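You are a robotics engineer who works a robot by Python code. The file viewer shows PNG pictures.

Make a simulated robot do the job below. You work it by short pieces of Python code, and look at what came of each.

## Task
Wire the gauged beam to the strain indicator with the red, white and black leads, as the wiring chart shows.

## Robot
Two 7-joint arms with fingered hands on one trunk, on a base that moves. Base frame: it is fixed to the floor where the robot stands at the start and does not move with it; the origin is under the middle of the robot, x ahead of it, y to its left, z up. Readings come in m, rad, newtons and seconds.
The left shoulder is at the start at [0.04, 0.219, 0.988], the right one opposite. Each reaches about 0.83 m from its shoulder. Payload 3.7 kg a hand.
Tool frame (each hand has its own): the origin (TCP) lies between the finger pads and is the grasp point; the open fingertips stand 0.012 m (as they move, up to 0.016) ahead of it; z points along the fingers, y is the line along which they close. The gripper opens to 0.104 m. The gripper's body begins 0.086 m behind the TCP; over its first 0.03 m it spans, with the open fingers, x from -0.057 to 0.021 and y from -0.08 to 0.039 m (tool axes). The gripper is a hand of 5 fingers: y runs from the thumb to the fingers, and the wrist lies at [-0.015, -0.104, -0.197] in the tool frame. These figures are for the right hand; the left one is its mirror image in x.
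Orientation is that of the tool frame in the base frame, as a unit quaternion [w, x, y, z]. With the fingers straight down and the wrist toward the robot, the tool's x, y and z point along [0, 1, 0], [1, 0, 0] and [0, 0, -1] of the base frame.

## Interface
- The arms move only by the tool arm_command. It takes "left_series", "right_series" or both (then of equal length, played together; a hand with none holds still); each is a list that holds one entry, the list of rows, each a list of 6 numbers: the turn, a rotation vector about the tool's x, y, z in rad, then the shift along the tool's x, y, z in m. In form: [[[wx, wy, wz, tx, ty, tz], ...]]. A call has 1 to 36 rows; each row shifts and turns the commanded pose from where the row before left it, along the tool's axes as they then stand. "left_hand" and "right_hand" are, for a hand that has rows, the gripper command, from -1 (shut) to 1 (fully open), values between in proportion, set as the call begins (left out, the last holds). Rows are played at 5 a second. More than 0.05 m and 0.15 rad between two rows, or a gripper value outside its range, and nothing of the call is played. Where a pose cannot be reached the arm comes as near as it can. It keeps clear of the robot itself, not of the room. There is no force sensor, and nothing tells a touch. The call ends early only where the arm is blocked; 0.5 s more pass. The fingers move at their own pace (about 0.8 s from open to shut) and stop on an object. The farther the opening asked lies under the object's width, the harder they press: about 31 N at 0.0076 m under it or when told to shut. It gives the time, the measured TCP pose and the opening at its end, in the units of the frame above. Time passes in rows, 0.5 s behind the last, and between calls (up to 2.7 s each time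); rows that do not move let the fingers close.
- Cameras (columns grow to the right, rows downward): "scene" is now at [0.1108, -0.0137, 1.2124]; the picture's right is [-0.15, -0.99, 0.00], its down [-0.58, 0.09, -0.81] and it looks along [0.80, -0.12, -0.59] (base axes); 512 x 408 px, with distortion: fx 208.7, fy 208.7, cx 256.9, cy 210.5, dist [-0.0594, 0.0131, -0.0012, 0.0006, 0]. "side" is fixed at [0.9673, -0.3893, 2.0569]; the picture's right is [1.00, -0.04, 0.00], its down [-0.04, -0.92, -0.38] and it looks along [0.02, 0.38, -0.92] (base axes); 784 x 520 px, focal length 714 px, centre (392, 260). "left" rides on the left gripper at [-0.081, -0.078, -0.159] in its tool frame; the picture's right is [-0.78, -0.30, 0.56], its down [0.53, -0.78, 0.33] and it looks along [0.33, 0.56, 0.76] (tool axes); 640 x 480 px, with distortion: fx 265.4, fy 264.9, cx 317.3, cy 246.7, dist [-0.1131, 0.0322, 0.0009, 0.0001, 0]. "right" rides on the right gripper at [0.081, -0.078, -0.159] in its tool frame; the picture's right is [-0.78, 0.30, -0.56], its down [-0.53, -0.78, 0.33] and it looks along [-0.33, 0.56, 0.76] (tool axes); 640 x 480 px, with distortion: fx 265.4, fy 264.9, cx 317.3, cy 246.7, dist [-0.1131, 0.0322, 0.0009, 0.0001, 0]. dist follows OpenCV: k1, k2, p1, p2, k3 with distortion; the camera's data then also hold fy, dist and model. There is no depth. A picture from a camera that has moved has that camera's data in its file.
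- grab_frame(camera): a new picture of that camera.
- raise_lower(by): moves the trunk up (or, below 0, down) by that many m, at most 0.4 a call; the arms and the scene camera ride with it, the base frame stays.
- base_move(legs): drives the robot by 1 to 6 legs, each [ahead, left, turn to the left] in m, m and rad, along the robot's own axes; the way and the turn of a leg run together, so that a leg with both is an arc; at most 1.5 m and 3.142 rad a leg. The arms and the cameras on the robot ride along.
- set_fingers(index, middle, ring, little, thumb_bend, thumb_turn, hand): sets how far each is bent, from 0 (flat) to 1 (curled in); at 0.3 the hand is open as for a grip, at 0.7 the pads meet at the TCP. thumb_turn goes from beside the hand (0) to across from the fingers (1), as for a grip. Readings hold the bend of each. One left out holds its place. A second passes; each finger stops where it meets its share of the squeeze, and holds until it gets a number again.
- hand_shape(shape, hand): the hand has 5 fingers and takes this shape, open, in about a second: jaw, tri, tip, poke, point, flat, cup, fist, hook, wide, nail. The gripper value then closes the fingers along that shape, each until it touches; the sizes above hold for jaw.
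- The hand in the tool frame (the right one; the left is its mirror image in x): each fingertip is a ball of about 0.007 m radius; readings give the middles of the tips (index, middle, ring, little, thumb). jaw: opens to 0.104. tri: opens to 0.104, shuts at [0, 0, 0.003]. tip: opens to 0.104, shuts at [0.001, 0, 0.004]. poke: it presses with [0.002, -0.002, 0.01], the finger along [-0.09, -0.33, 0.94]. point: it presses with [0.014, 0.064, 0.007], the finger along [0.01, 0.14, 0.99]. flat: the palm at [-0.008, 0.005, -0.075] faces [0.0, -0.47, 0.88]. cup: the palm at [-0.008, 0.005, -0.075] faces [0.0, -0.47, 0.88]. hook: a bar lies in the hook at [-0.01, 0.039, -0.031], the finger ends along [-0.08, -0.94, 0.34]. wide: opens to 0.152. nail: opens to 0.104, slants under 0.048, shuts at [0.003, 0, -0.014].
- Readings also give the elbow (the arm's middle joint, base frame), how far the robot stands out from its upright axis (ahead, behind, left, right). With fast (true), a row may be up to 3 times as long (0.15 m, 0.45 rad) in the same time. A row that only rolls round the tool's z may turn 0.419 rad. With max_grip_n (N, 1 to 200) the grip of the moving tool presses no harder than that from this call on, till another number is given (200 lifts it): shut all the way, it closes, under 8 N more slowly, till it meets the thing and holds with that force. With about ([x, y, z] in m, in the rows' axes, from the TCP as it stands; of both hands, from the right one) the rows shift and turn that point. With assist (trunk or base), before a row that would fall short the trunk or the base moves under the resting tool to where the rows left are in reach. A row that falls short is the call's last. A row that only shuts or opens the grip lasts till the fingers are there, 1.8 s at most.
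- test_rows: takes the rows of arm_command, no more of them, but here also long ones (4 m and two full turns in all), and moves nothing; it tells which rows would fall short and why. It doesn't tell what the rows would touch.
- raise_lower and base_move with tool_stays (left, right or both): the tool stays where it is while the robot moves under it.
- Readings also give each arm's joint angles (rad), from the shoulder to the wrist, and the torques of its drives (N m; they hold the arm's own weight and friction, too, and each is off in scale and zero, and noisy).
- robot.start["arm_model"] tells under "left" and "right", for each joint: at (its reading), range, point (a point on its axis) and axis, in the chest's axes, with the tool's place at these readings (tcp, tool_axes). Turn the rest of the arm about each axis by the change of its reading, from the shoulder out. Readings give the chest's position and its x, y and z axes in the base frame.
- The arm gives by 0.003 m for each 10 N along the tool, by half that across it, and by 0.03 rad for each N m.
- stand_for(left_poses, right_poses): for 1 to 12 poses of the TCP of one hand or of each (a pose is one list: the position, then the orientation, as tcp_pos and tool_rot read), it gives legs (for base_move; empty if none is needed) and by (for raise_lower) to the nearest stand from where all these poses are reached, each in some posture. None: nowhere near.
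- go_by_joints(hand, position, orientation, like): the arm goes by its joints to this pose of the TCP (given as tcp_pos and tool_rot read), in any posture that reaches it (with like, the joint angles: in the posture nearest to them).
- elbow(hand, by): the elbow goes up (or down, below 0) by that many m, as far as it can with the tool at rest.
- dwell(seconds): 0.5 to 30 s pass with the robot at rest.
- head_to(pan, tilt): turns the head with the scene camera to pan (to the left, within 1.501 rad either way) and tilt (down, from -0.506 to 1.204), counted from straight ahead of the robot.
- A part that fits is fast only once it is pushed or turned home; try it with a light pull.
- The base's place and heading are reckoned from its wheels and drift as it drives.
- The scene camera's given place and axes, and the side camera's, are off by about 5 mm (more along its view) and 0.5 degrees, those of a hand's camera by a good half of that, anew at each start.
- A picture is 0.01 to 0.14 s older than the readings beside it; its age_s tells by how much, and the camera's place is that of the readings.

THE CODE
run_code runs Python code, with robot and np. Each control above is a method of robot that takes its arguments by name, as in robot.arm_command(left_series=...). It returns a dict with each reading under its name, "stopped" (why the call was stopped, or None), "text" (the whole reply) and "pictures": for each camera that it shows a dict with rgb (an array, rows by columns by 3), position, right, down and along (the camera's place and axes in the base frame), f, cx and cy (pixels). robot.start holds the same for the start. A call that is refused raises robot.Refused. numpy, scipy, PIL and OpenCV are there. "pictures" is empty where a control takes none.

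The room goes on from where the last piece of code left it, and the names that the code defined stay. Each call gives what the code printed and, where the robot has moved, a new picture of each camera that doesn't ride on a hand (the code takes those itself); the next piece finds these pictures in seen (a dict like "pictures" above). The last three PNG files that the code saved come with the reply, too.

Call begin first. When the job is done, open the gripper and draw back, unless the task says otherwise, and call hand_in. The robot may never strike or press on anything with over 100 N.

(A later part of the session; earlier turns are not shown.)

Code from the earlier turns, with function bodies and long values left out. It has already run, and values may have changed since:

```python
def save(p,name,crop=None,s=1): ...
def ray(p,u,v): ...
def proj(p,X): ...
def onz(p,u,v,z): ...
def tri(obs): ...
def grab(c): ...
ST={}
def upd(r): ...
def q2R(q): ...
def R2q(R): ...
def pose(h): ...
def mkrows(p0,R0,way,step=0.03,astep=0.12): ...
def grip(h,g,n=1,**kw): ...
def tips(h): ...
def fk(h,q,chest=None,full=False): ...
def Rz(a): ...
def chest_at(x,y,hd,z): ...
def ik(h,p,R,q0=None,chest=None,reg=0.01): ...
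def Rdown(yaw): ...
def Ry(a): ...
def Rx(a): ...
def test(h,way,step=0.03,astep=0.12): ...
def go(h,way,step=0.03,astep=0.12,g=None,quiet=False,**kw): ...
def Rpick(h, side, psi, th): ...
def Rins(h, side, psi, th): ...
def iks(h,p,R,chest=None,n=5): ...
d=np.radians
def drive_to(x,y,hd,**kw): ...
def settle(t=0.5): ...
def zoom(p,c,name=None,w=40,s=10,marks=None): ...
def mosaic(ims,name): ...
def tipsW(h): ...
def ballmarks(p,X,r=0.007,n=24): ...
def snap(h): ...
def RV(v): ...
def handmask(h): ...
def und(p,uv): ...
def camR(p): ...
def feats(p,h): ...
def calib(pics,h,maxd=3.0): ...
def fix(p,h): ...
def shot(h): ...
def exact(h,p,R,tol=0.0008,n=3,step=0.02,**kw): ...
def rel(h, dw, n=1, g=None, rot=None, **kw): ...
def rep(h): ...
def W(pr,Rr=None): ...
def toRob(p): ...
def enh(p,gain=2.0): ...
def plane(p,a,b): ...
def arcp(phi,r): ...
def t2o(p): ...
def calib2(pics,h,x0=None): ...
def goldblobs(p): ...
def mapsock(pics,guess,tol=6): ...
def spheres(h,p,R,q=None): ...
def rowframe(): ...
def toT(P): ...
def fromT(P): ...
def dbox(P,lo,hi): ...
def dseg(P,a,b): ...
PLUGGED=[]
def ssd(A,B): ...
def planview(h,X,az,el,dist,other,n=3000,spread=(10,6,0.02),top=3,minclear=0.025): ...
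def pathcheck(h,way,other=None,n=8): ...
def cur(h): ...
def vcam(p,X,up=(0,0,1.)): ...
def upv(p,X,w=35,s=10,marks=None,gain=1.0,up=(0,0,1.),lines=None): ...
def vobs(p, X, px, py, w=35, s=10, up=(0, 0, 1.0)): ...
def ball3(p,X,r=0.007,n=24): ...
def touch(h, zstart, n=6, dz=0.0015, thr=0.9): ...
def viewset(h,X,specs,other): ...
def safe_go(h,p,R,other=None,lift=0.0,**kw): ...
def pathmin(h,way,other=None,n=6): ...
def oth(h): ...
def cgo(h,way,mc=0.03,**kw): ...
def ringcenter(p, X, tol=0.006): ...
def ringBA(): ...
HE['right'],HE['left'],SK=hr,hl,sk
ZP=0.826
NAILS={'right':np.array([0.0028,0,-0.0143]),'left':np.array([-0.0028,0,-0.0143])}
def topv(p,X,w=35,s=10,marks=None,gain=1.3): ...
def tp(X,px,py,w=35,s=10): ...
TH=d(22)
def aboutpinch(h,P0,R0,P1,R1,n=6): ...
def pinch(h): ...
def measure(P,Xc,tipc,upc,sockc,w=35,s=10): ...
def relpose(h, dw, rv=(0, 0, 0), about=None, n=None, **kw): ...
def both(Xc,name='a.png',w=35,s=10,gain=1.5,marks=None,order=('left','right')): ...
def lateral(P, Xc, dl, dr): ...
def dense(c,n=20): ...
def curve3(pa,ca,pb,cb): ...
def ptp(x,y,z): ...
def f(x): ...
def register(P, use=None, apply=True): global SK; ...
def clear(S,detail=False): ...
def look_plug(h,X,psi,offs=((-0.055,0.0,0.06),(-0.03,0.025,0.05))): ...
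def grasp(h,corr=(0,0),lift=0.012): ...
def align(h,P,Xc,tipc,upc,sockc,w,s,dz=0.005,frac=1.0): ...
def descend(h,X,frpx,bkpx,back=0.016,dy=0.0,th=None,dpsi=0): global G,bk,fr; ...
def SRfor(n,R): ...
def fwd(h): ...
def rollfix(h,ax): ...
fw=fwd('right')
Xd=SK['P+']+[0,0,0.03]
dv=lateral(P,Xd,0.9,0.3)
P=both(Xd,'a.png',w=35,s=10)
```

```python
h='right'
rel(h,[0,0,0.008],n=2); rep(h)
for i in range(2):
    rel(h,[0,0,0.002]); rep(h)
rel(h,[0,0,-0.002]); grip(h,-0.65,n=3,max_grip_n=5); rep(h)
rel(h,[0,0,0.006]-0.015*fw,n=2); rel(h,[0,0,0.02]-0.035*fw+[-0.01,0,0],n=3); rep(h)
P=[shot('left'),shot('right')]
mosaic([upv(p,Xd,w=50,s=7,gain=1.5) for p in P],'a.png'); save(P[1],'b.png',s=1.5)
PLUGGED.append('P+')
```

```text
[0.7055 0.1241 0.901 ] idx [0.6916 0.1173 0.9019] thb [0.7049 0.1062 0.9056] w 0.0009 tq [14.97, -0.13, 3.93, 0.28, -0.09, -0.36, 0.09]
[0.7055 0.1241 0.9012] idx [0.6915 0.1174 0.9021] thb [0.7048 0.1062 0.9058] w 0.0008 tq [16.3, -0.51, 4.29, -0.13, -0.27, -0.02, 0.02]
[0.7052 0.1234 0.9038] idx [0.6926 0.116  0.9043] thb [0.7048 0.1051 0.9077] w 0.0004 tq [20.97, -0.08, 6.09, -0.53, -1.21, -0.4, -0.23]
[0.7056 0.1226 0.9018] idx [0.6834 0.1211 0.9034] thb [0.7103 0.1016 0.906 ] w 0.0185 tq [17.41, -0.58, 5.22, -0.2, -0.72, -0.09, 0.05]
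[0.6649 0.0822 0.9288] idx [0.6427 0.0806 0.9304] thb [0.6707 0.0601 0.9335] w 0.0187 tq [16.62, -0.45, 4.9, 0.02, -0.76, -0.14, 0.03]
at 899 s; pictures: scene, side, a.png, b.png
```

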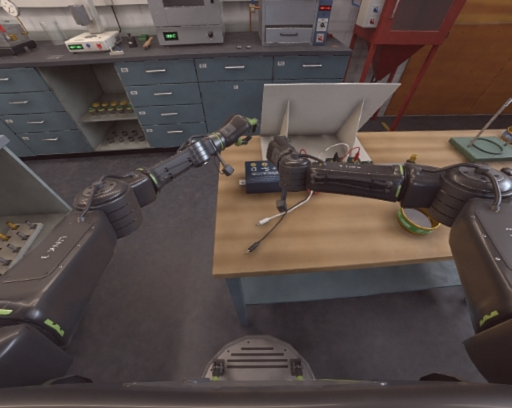

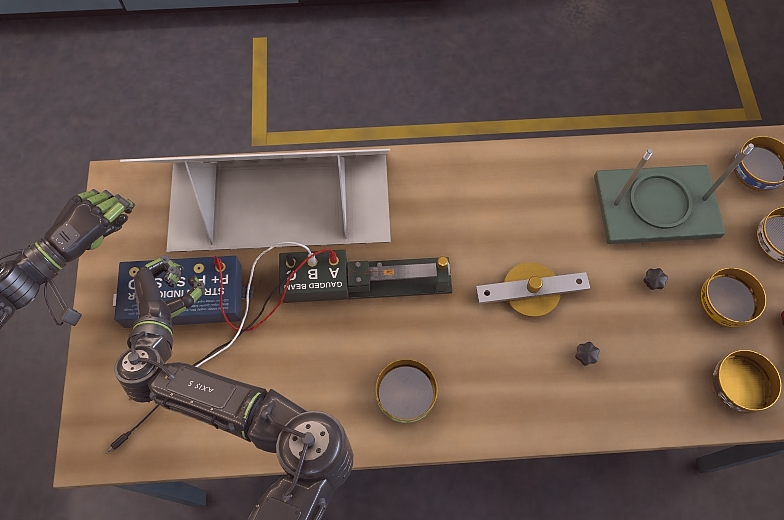

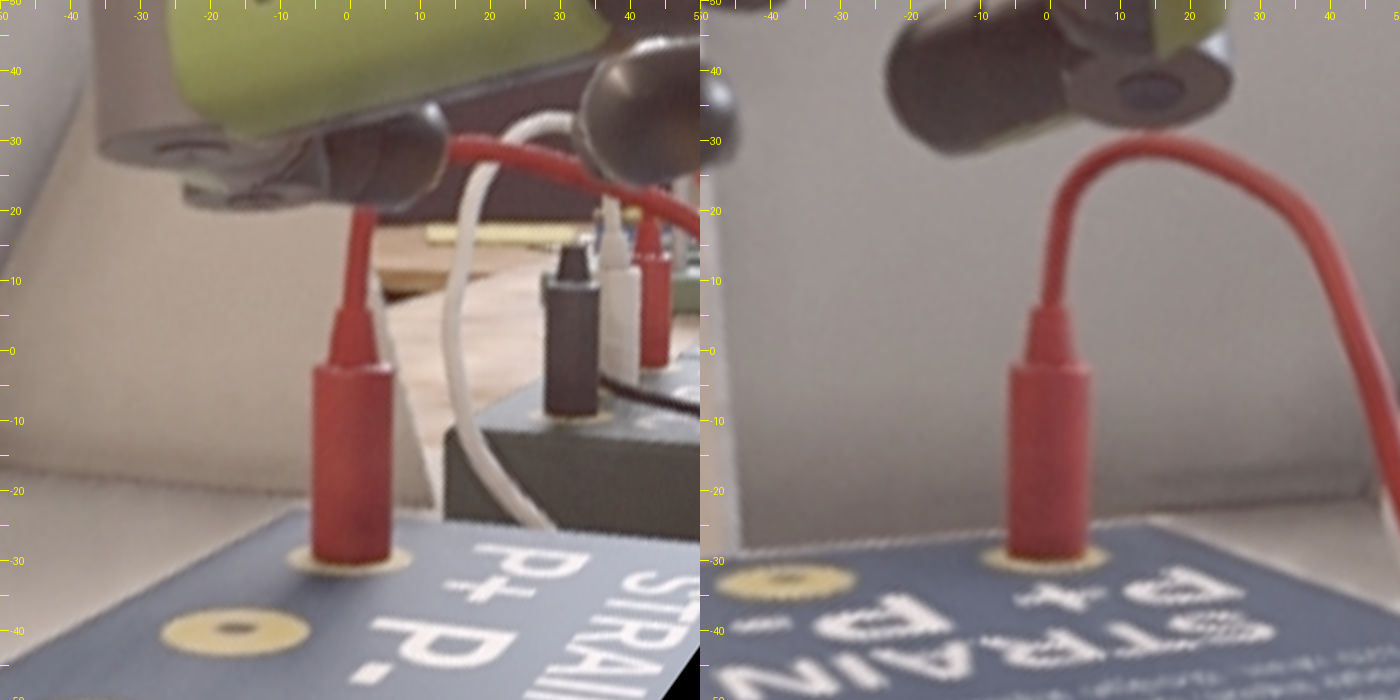

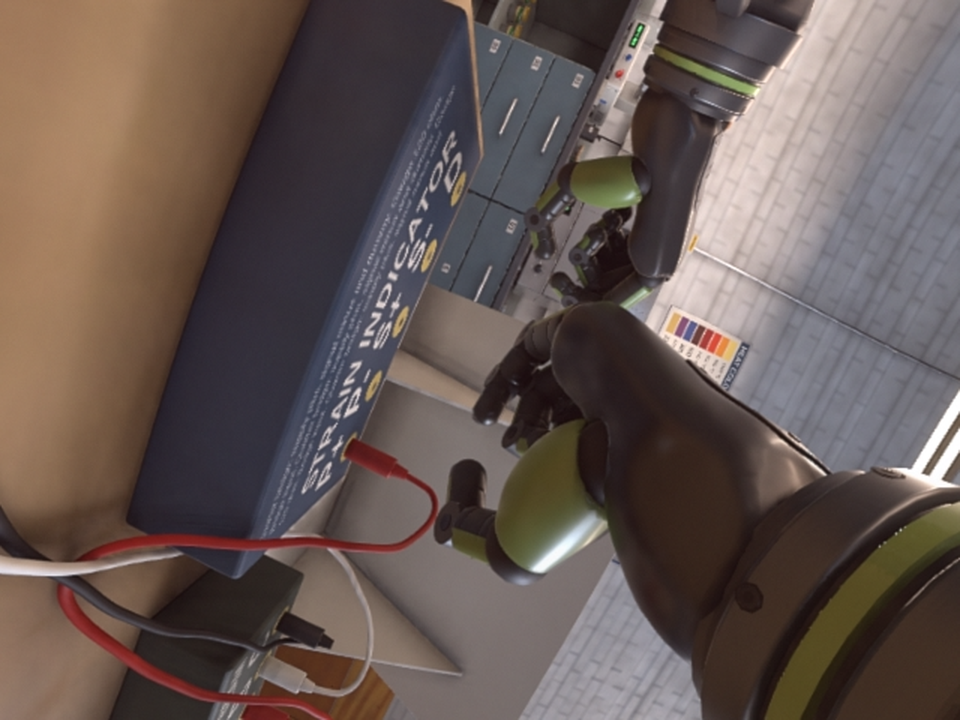

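```python
VL=pose('left'); p,R=VL
cgo('left',[(p+[-0.15,-0.02,0.01],R)],quiet=True)
h='right'; p0,R0=pose(h); N0=pinch(h); X=np.array([0.582,-0.105,ZP]); R1=Rpick(h,'i',d(213),TH)
way=[(p0+[-0.01,-0.02,0.035],R0)]+aboutpinch(h,N0+[-0.01,-0.02,0.035],R0,X+[0.05,0.03,0.10],R1)
pathcheck(h,way,oth(h))
if cgo(h,way,quiet=True):
    P=look_plug(h,X,d(213),offs=((-0.055,-0.005,0.065),(-0.032,0.0,0.05)))
```

```text
path right clear {'plugP+': (0.057, 1), 'ind': (0.057, 0), 'table': (0.069, 14), 'brace': (0.117, 2)} other 0.194 ikerr 0.0 qend [ 1.19  0.76 -1.17  1.8   1.37 -1.02  0.53]
at 908 s; pictures: scene, side, a.png, b.png
```

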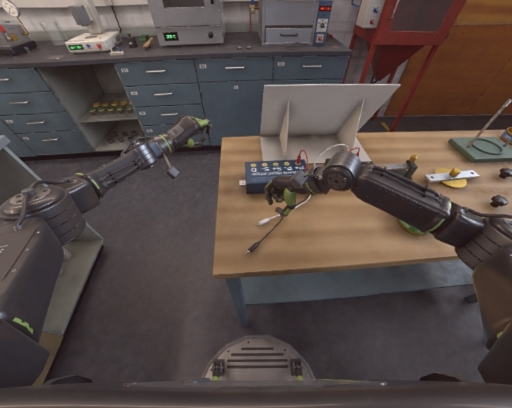

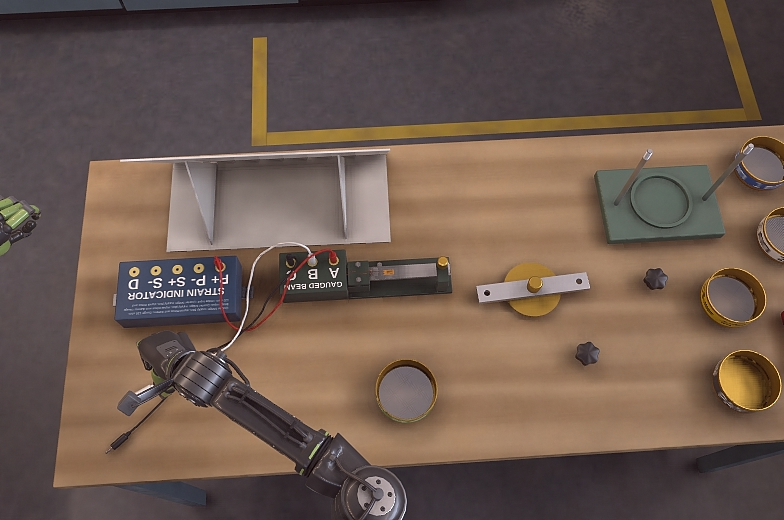

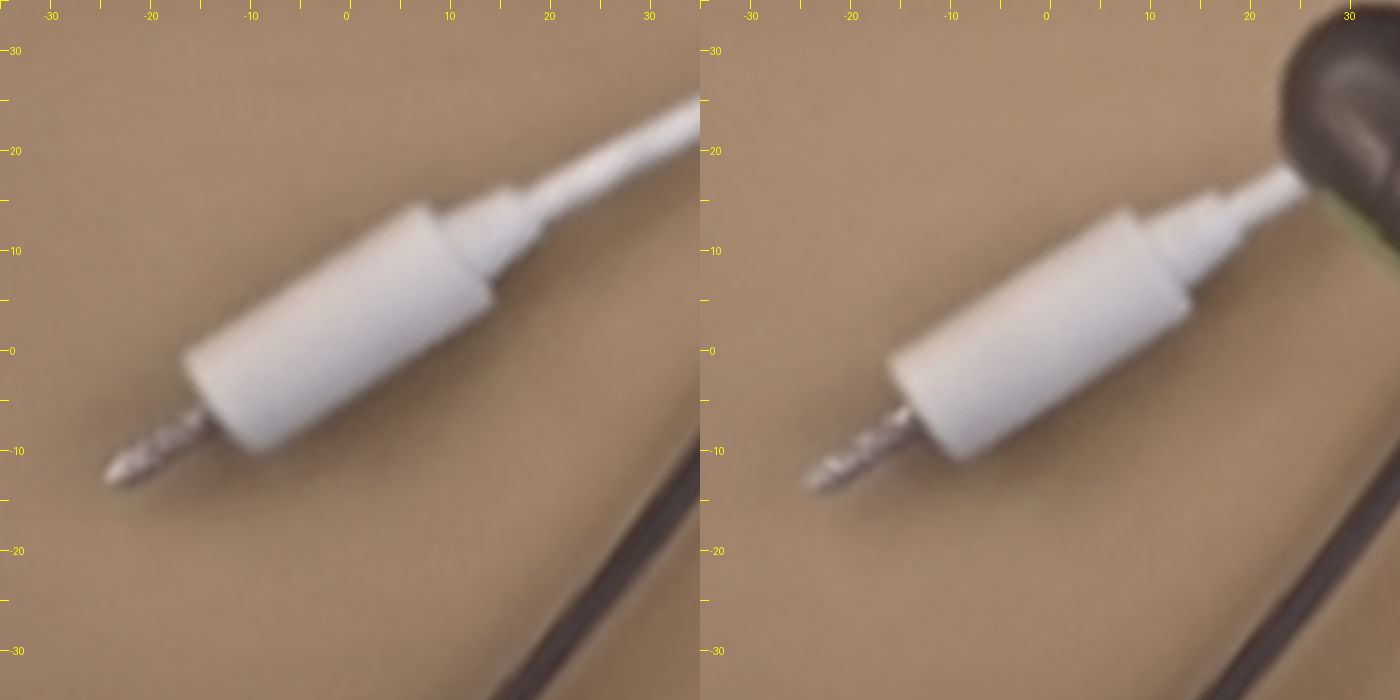

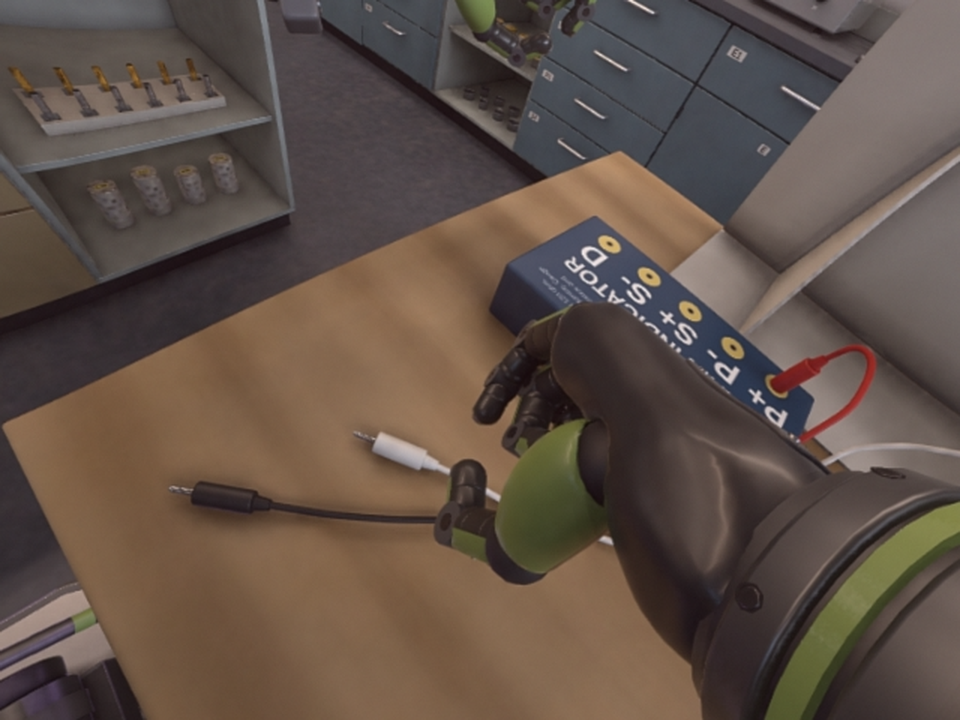

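```python
p=descend('right',X,(222,408),(458,253),back=0.017); rep('right')
```

```text
G [ 0.5834 -0.1015  0.826 ] -146.7039051022766 {'table': (-0.0, 0), 'ind': (0.064, 10), 'plugP+': (0.155, 10), 'beam': (0.193, 11)}
err [ 0.2347  1.473  -0.9972]
[ 0.5813 -0.1015  0.8247] idx [ 0.574  -0.0859  0.8388] thb [ 0.5943 -0.1142  0.8394] w 0.0187 tq [14.73, 0.93, 5.08, 1.23, 0.08, 1.19, -0.12]
at 910 s; pictures: scene, side, a.png, b.png
```

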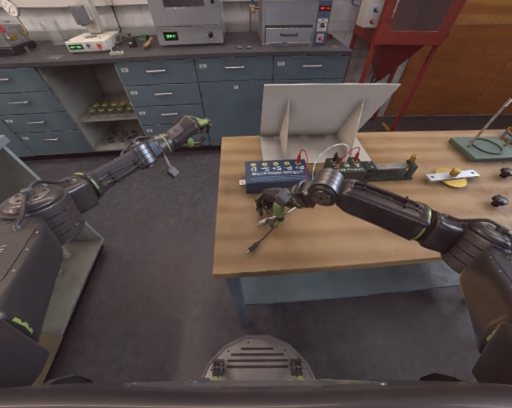

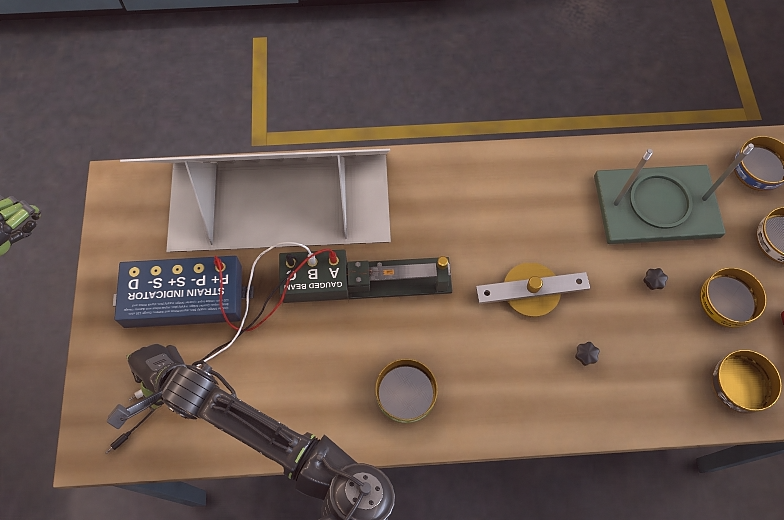

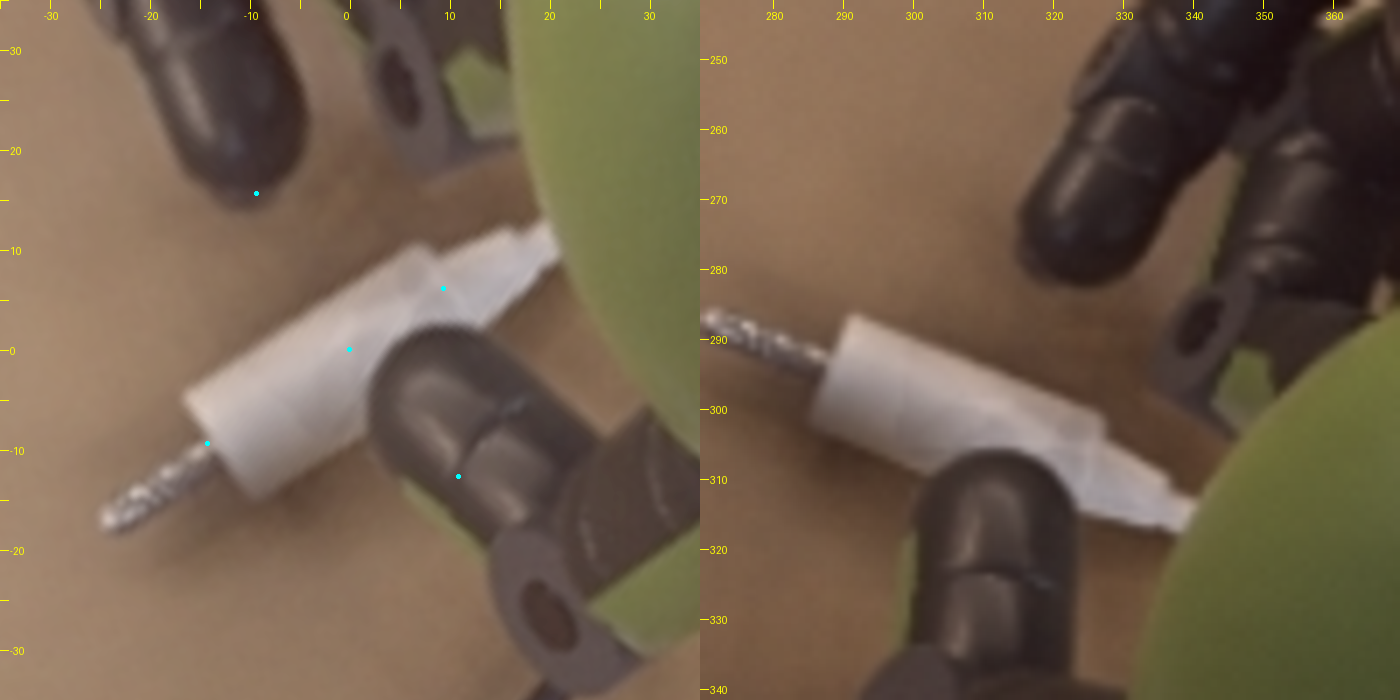

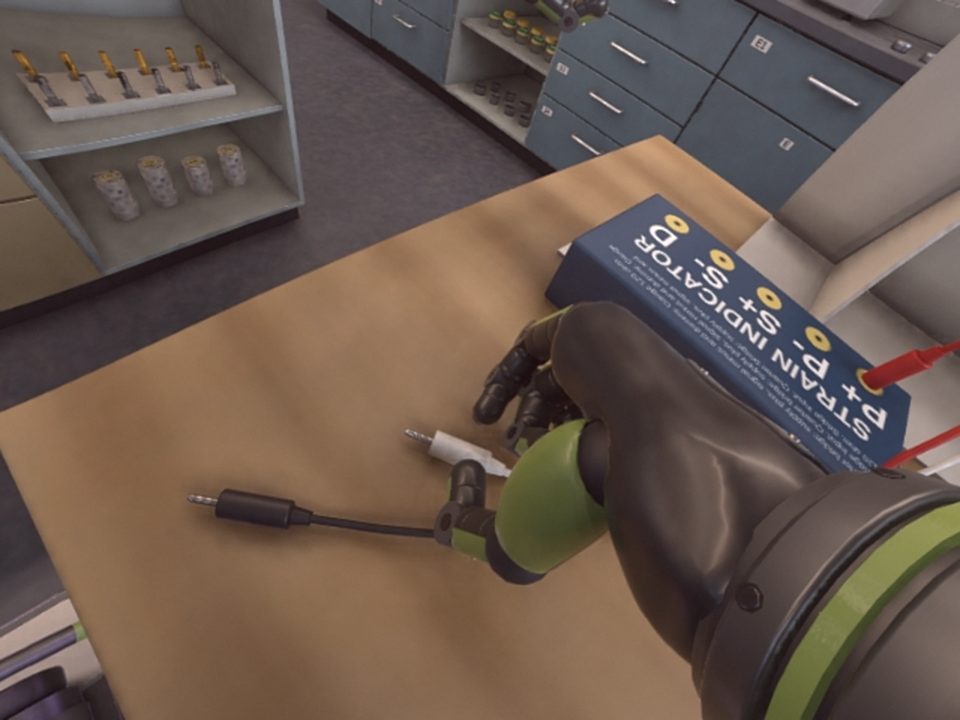

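```python
grasp('right',(-0.5,-1.0))
```

```text
z 0.8302 tq 13.89
  z 0.829 tq 13.69
  z 0.8285 tq 12.72
[ 0.5808 -0.1032  0.8139] idx [ 0.5764 -0.0943  0.8284] thb [ 0.5905 -0.1128  0.8289] w 0.0069 tq [13.73, 0.92, 4.17, 1.45, 0.01, 0.82, -0.17]
[ 0.5803 -0.1037  0.8245] idx [ 0.576  -0.0946  0.8374] thb [ 0.5911 -0.1131  0.8384] w 0.0066 tq [14.86, 1.2, 5.07, 1.52, 0.03, 1.03, -0.04]
at 916 s; pictures: scene, side, a.png
```

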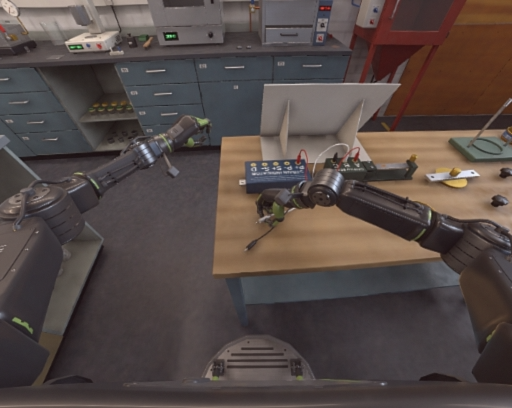

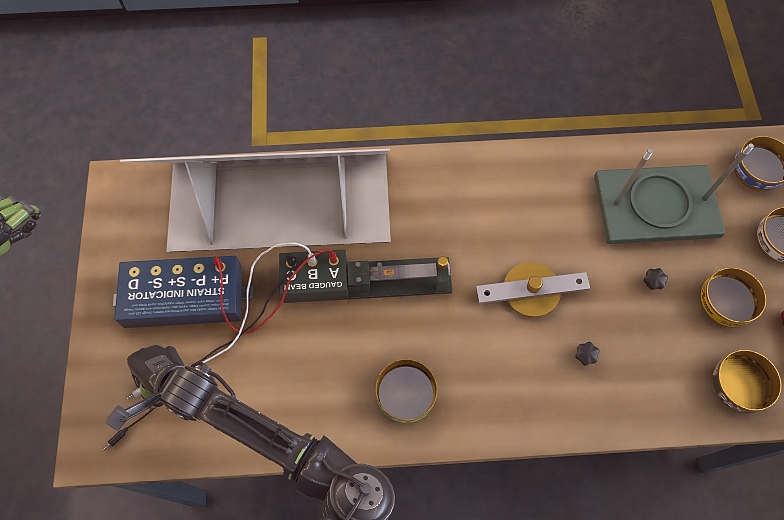

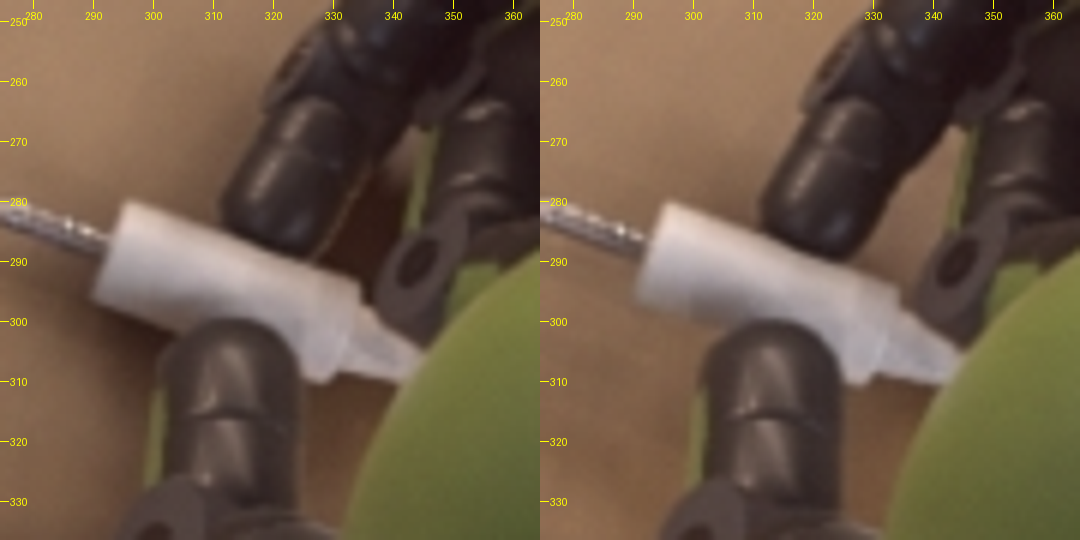

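```python
h='right'; p0,R0=pose(h); N0=pinch(h); N_=NAILS[h]
Ri=Rins(h,'i',d(55),TH)
P1=np.array([0.585,-0.06,0.875]); P2=np.array([0.595,0.035,0.945]); P3=SK['S-']+[0.003,-0.012,0.068]; P4=SK['S-']+[0.004,0.006,0.052]
way=[(N0+[0.005,0.015,0.012]-R0@N_,R0),(P1-R0@N_,R0)]+aboutpinch(h,P1,R0,P2,Ri,n=8)+[(P3-Ri@N_,Ri),(P4-Ri@N_,Ri)]
for pp,RR in way: print(clear(spheres(h,pp,RR),True))
wc,wo,we=pathmin(h,way,oth(h)); print(wc,wo,we)
if wc>0.005 and wo>0.03 and we<0.01:
    go(h,way[:2],step=0.008,quiet=True); A=shot(h); S1=robot.grab_frame(camera='side')['pictures']['side']
    go(h,way[2:10],step=0.015,astep=0.08,quiet=True); B=shot(h); rep(h)
    mosaic([zoom(enh(p,1.1),(320,292),w=50,s=4) for p in (A,B)],'a.png'); save(B,'b.png',s=1.5)
```

```text
{'table': (0.022, 1), 'ind': (0.058, 10), 'plugP+': (0.141, 10), 'beam': (0.186, 11)}
{'ind': (0.039, 7), 'table': (0.046, 1), 'plugP+': (0.121, 10), 'beam': (0.18, 11)}
{'ind': (0.042, 2), 'table': (0.054, 1), 'plugP+': (0.124, 7), 'brace': (0.188, 7)}
{'ind': (0.039, 2), 'table': (0.063, 1), 'plugP+': (0.122, 7), 'brace': (0.187, 7)}
{'ind': (0.04, 2), 'table': (0.071, 1), 'plugP+': (0.125, 7), 'brace': (0.186, 7)}
{'ind': (0.042, 0), 'table': (0.08, 1), 'plugP+': (0.131, 7), 'brace': (0.187, 7)}
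{'ind': (0.045, 0), 'table': (0.089, 1), 'plugP+': (0.139, 7), 'brace': (0.189, 7)}
{'ind': (0.051, 0), 'table': (0.098, 1), 'plugP+': (0.134, 1), 'brace': (0.185, 0)}
{'ind': (0.06, 0), 'table': (0.096, 14), 'plugP+': (0.126, 1), 'brace': (0.177, 0)}
{'ind': (0.068, 0), 'table': (0.074, 14), 'plugP+': (0.119, 1), 'brace': (0.169, 0)}
{'ind': (0.06, 0), 'table': (0.066, 14), 'plugP+': (0.085, 8), 'brace': (0.126, 0)}
{'ind': (0.044, 0), 'table': (0.05, 14), 'plugP+': (0.071, 8), 'brace': (0.107, 1)}
0.012052579760730271 0.1248865152940818 8.031624373584972e-06
[0.6028 0.0469 0.9444] idx [0.5872 0.0421 0.9456] thb [0.6061 0.0276 0.9482] w 0.0066 tq [16.19, -0.25, 5.2, 0.28, -0.9, -0.09, 0.03]
at 924 s; pictures: scene, side, a.png, b.png
```

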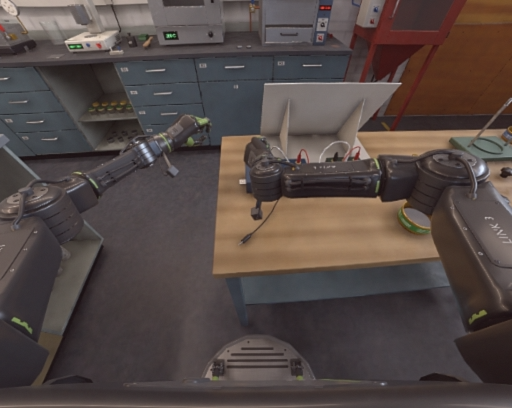

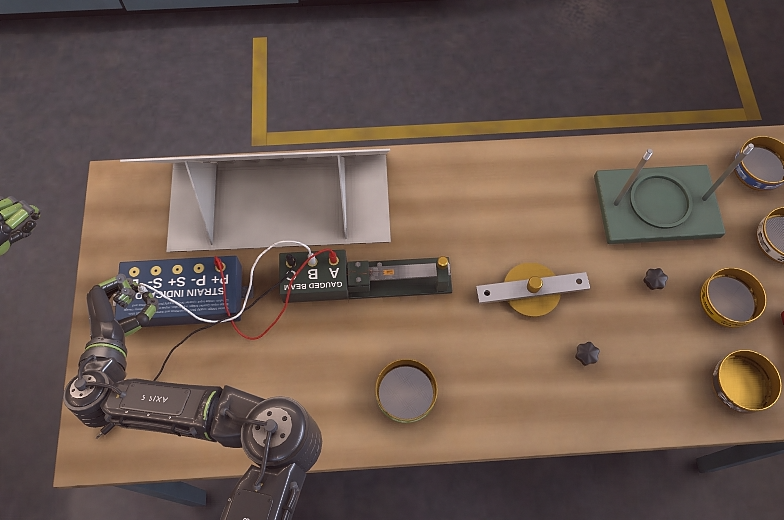

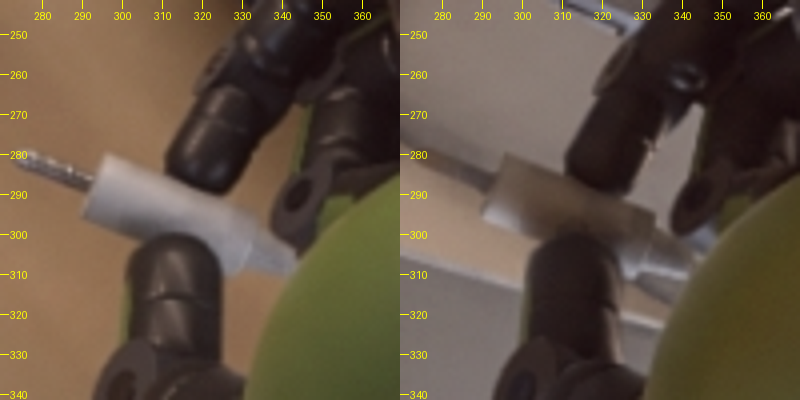

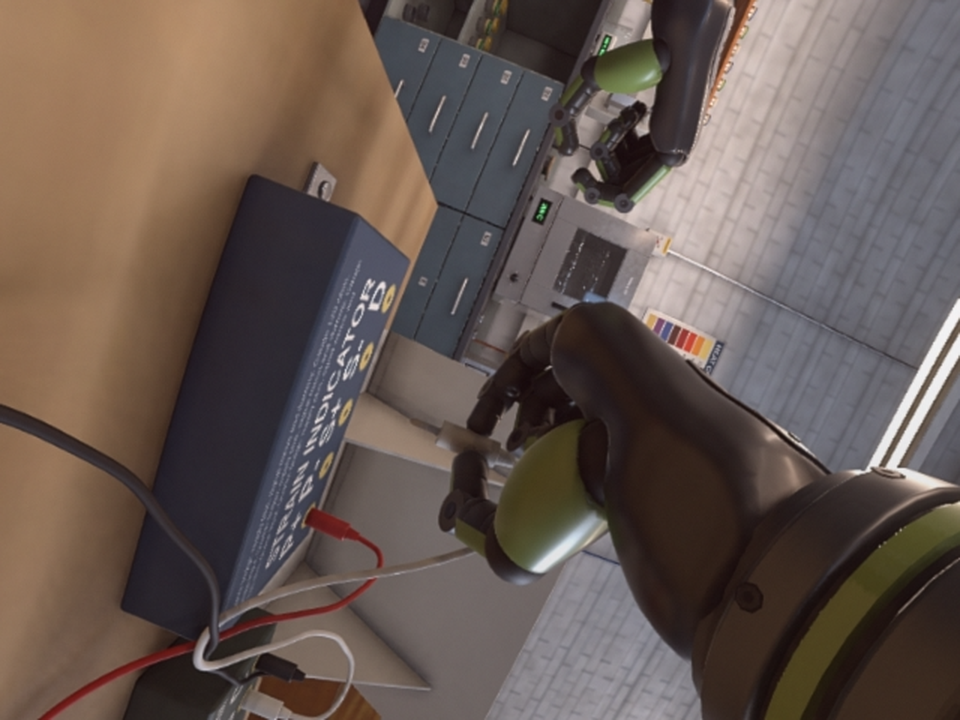

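```python
P4=SK['S-']+[0,-0.001,0.052]
go(h,[(P3-Ri@N_,Ri),(P4-Ri@N_,Ri)],step=0.008,quiet=True); settle(); C=shot(h); rep(h)
SR=SRfor('S-',Ri)
pv,Rv=VL; pv=pv+(SK['S-']-SK['P+'])+[0.012,0.004,-0.004]
q,e=ik('left',pv,Rv); S_=spheres('left',pv,Rv,q); print(e,q,clear(S_,True),ssd(S_,SR))
ok=cgo('left',[(pv,Rv)],mc=0.025,quiet=True); settle()
Xc=SK['S-']+[0,0,0.03]
P=both(Xc,'a.png',w=50,s=7); save(P[1],'b.png',s=1.5); rep('right')
```

```text
[0.5938 0.1139 0.9187] idx [0.5782 0.109  0.9202] thb [0.5973 0.0946 0.9223] w 0.0066 tq [18.3, -0.11, 4.73, -0.04, -0.77, -0.19, 0.04]
7.500592660307585e-05 [ 1.2783  0.3703 -1.5576  0.5923  0.3975  0.6402  0.7605] {'table': (0.071, 8), 'ind': (0.11, 1), 'chart': (0.136, 2), 'brace': (0.197, 2)} 0.08616899822541227
[0.5931 0.1138 0.9181] idx [0.5775 0.1089 0.9196] thb [0.5966 0.0945 0.9217] w 0.0066 tq [17.77, -0.76, 4.82, -0.17, -0.78, -0.24, -0.02]
at 928 s; pictures: scene, side, a.png, b.png
```

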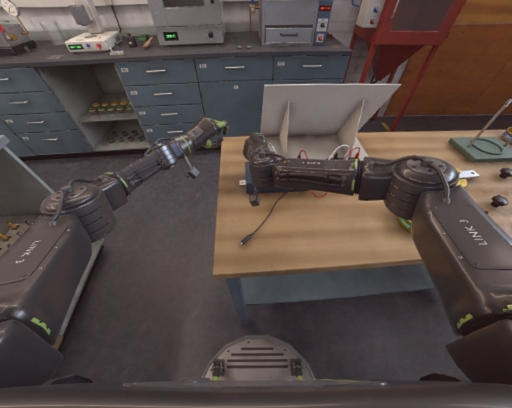

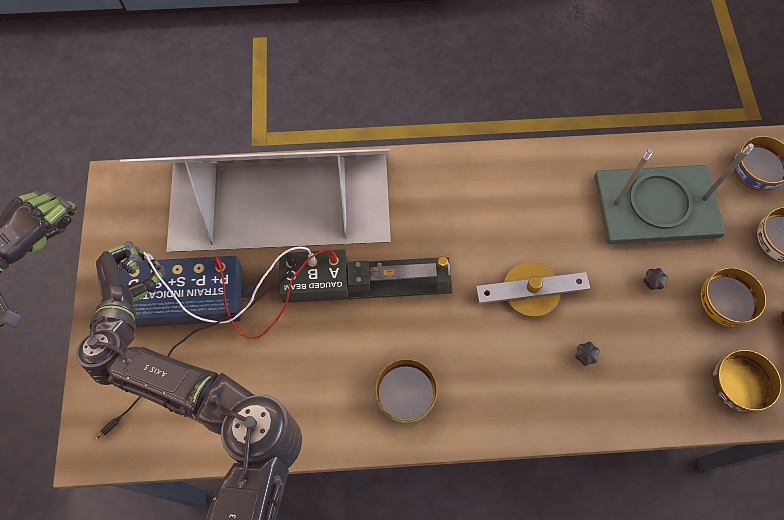

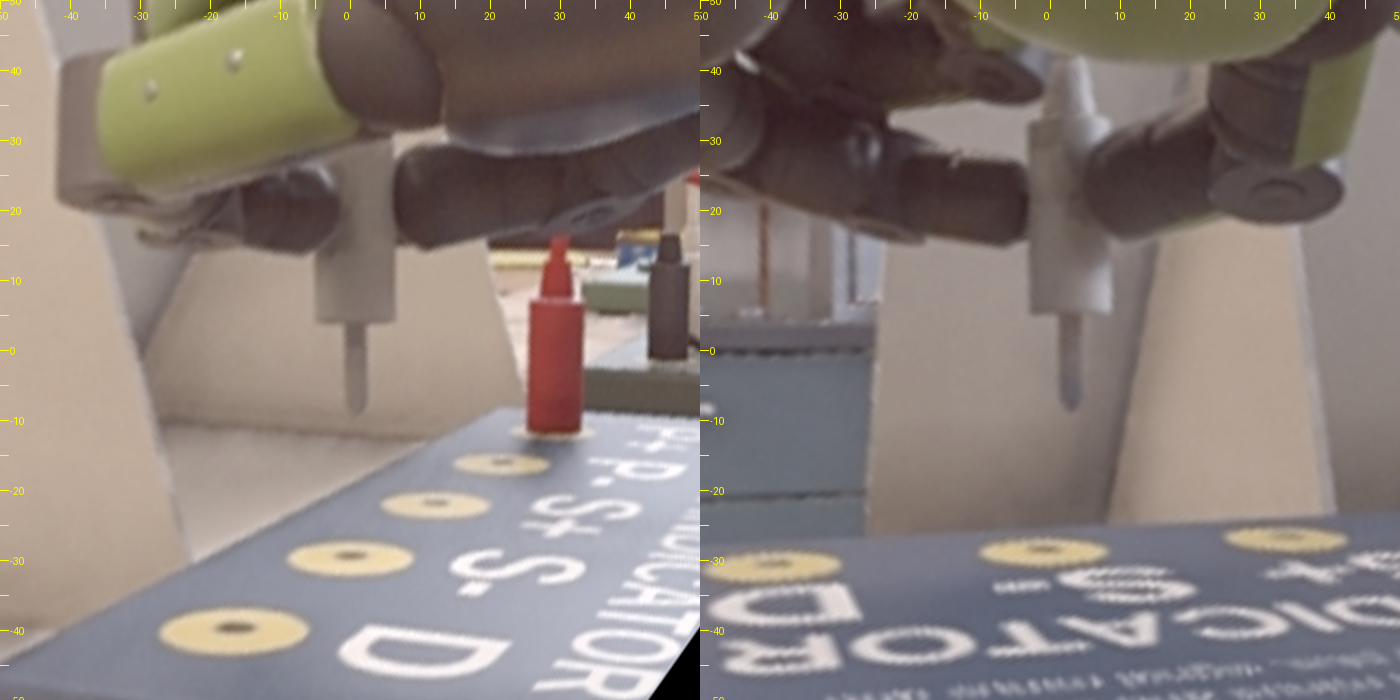

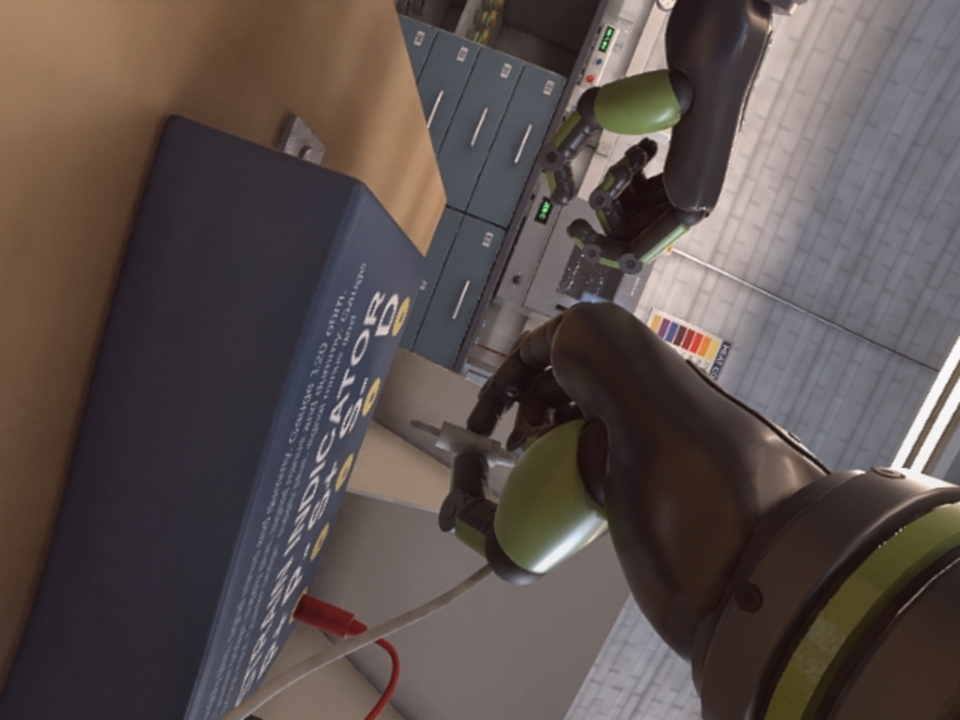

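```python
T,ax,S=measure(P,Xc,[(356,408),(371,404)],[(355,170),(369,125)],[(351,555),(345,549)],w=50,s=7)
p,R=pose('right'); print('pinch offset from axis',np.cross(ax,np.cross(pinch('right')-T,ax))*1000, (pinch('right')-T)@ax)
dv=S+[0,0,0.005]-T; print(clear(spheres('right',p+dv+[0,0,-0.008],R),True))
rel('right',[dv[0],dv[1],-0.006],n=2); rel('right',[0,0,dv[2]+0.006],n=3); settle(); rep('right')
Xc=SK['S-']+[0,0,0.02]
P=both(Xc,'a.png',w=35,s=10)
```

```text
tip [0.5883 0.1033 0.8907] [0.0005, 0.0005] sock [0.5842 0.1021 0.87  ] [0.0006, 0.0006] tip-sock mm [ 4.0432  1.1934 20.7153] axis [-0.0075  0.0014  1.    ] tilt deg 0.4372181425031354
pinch offset from axis [-3.0847 -1.3091 -0.0214] 0.030130360706936164
{'ind': (0.02, 1), 'table': (0.025, 14), 'plugP+': (0.079, 8), 'brace': (0.111, 1)}
[0.5908 0.1128 0.9026] idx [0.5752 0.1079 0.9041] thb [0.5943 0.0935 0.9062] w 0.0066 tq [18.02, -0.61, 4.59, -0.26, -0.73, -0.23, -0.03]
at 931 s; pictures: scene, side, a.png
```

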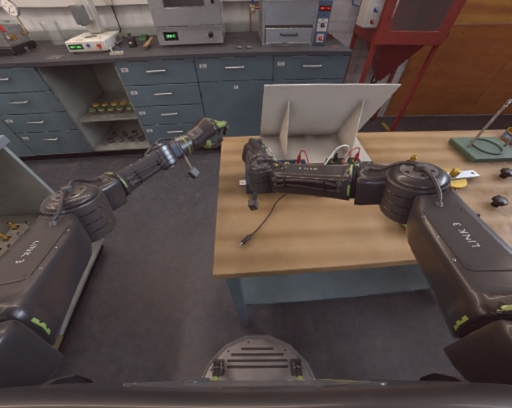

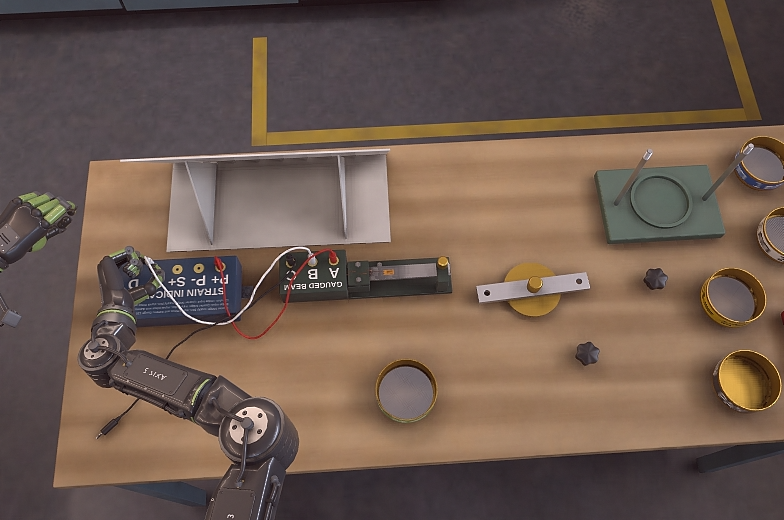

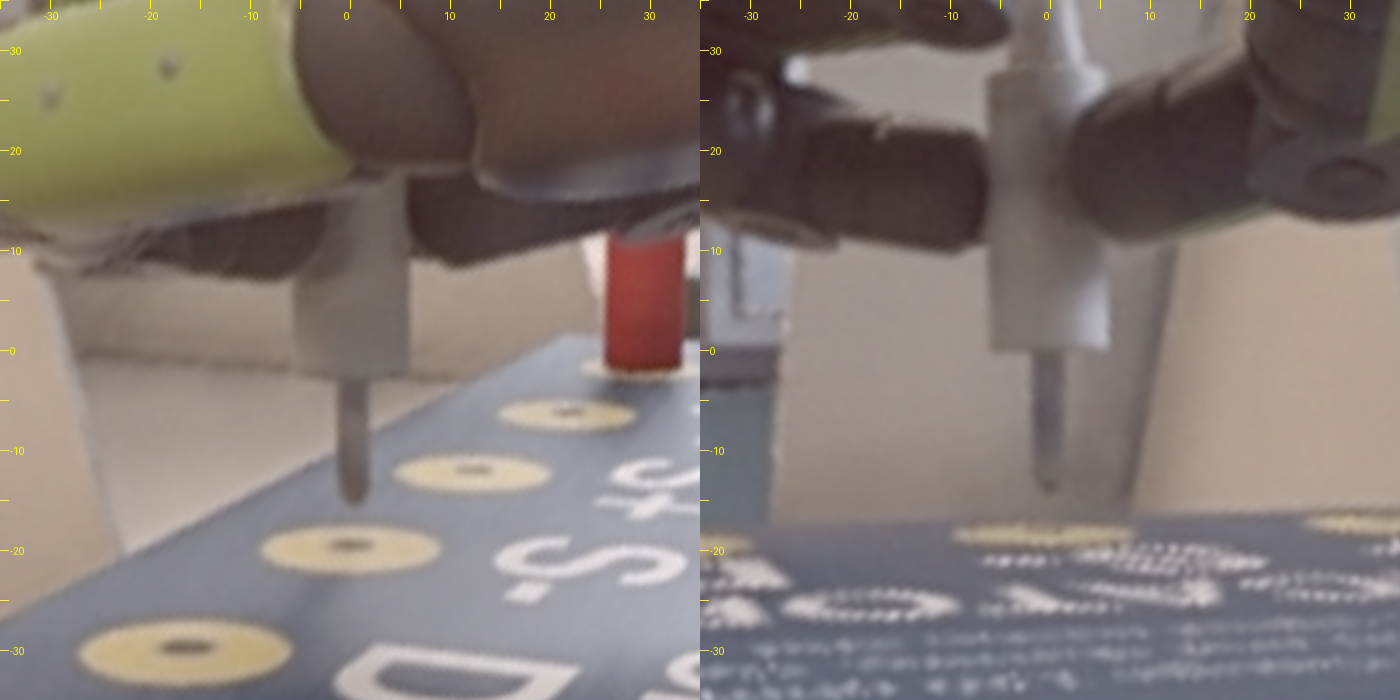

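```python
dv=lateral(P,Xc,-0.35,-0.4); print(dv*1000)
rel('right',dv+[0,0,-0.002]); rep('right')
for i in range(3):
    rel('right',[0,0,-0.0018]); rep('right')
    if ST['right_joint torques'][0]<15.8: break
P=both(Xc,'a.png',w=35,s=10)
```

```text
[-0.367  0.206  0.   ]
[0.5901 0.1135 0.9012] idx [0.5745 0.1086 0.9027] thb [0.5936 0.0942 0.9048] w 0.0066 tq [18.18, -1.07, 4.68, 0.12, -0.7, -0.22, -0.03]
[0.5876 0.113  0.8991] idx [0.572  0.1081 0.9006] thb [0.5911 0.0937 0.9027] w 0.0066 tq [17.84, -0.69, 4.88, 0.17, -0.8, -0.34, 0.07]
[0.5889 0.1115 0.8964] idx [0.5733 0.1066 0.8979] thb [0.5924 0.0922 0.9   ] w 0.0066 tq [17.57, -0.88, 4.54, 0.5, -0.79, -0.3, 0.03]
[0.5895 0.111  0.8959] idx [0.5739 0.1061 0.8974] thb [0.593  0.0917 0.8995] w 0.0066 tq [17.1, -1.16, 4.3, -0.15, -0.65, -0.18, 0.02]
at 933 s; pictures: scene, side, a.png
```

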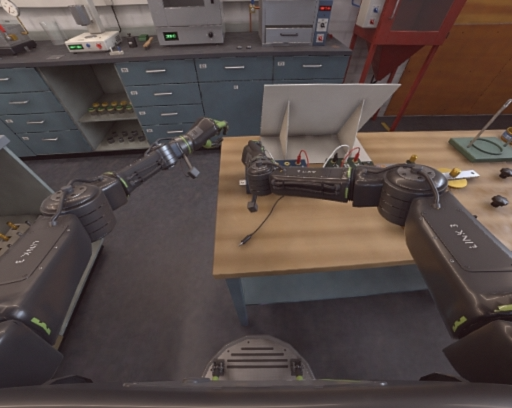

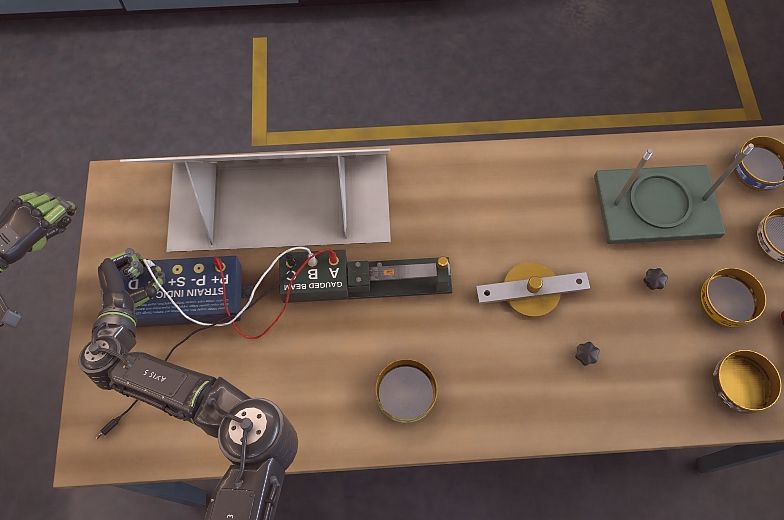

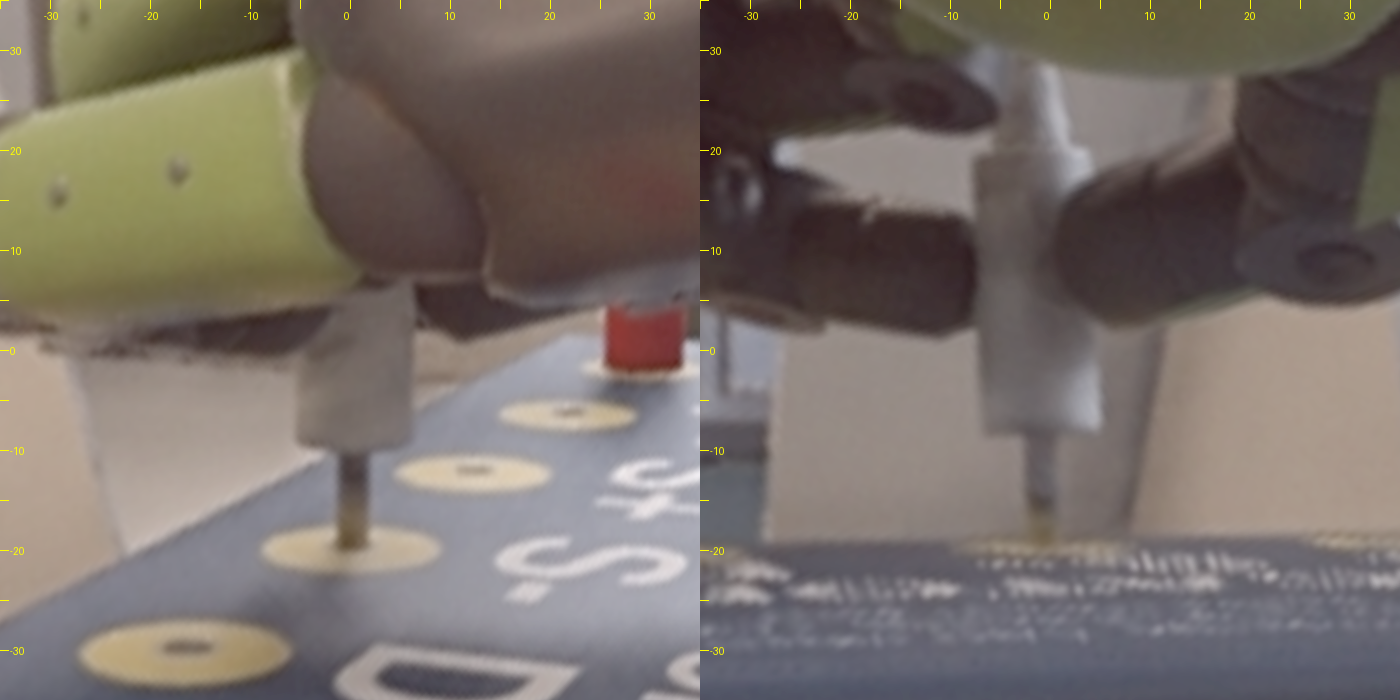

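```python
dv=lateral(P,Xc,-0.4,0.6); print(dv*1000)
rel('right',dv); grip('right',-1,n=2,max_grip_n=8); rep('right')
for i in range(2):
    rel('right',[0,0,-0.0017]); rep('right')
P=both(Xc,'a.png',w=35,s=10)
```

```text
[0.7887 0.8507 0.    ]
[0.5897 0.1134 0.8967] idx [0.5741 0.1085 0.8981] thb [0.5931 0.0941 0.9003] w 0.0066 tq [17.63, -0.35, 4.67, -0.08, -0.72, -0.17, 0.04]
[0.59   0.1126 0.8952] idx [0.5744 0.1077 0.8966] thb [0.5934 0.0933 0.8988] w 0.0066 tq [16.26, -0.88, 4.17, 0.07, -0.43, -0.07, 0.1]
[0.5898 0.1123 0.8942] idx [0.5744 0.106  0.8953] thb [0.5933 0.093  0.8979] w 0.0066 tq [16.36, -1.06, 4.01, -0.27, -0.35, -0.16, 0.13]
at 936 s; pictures: scene, side, a.png
```

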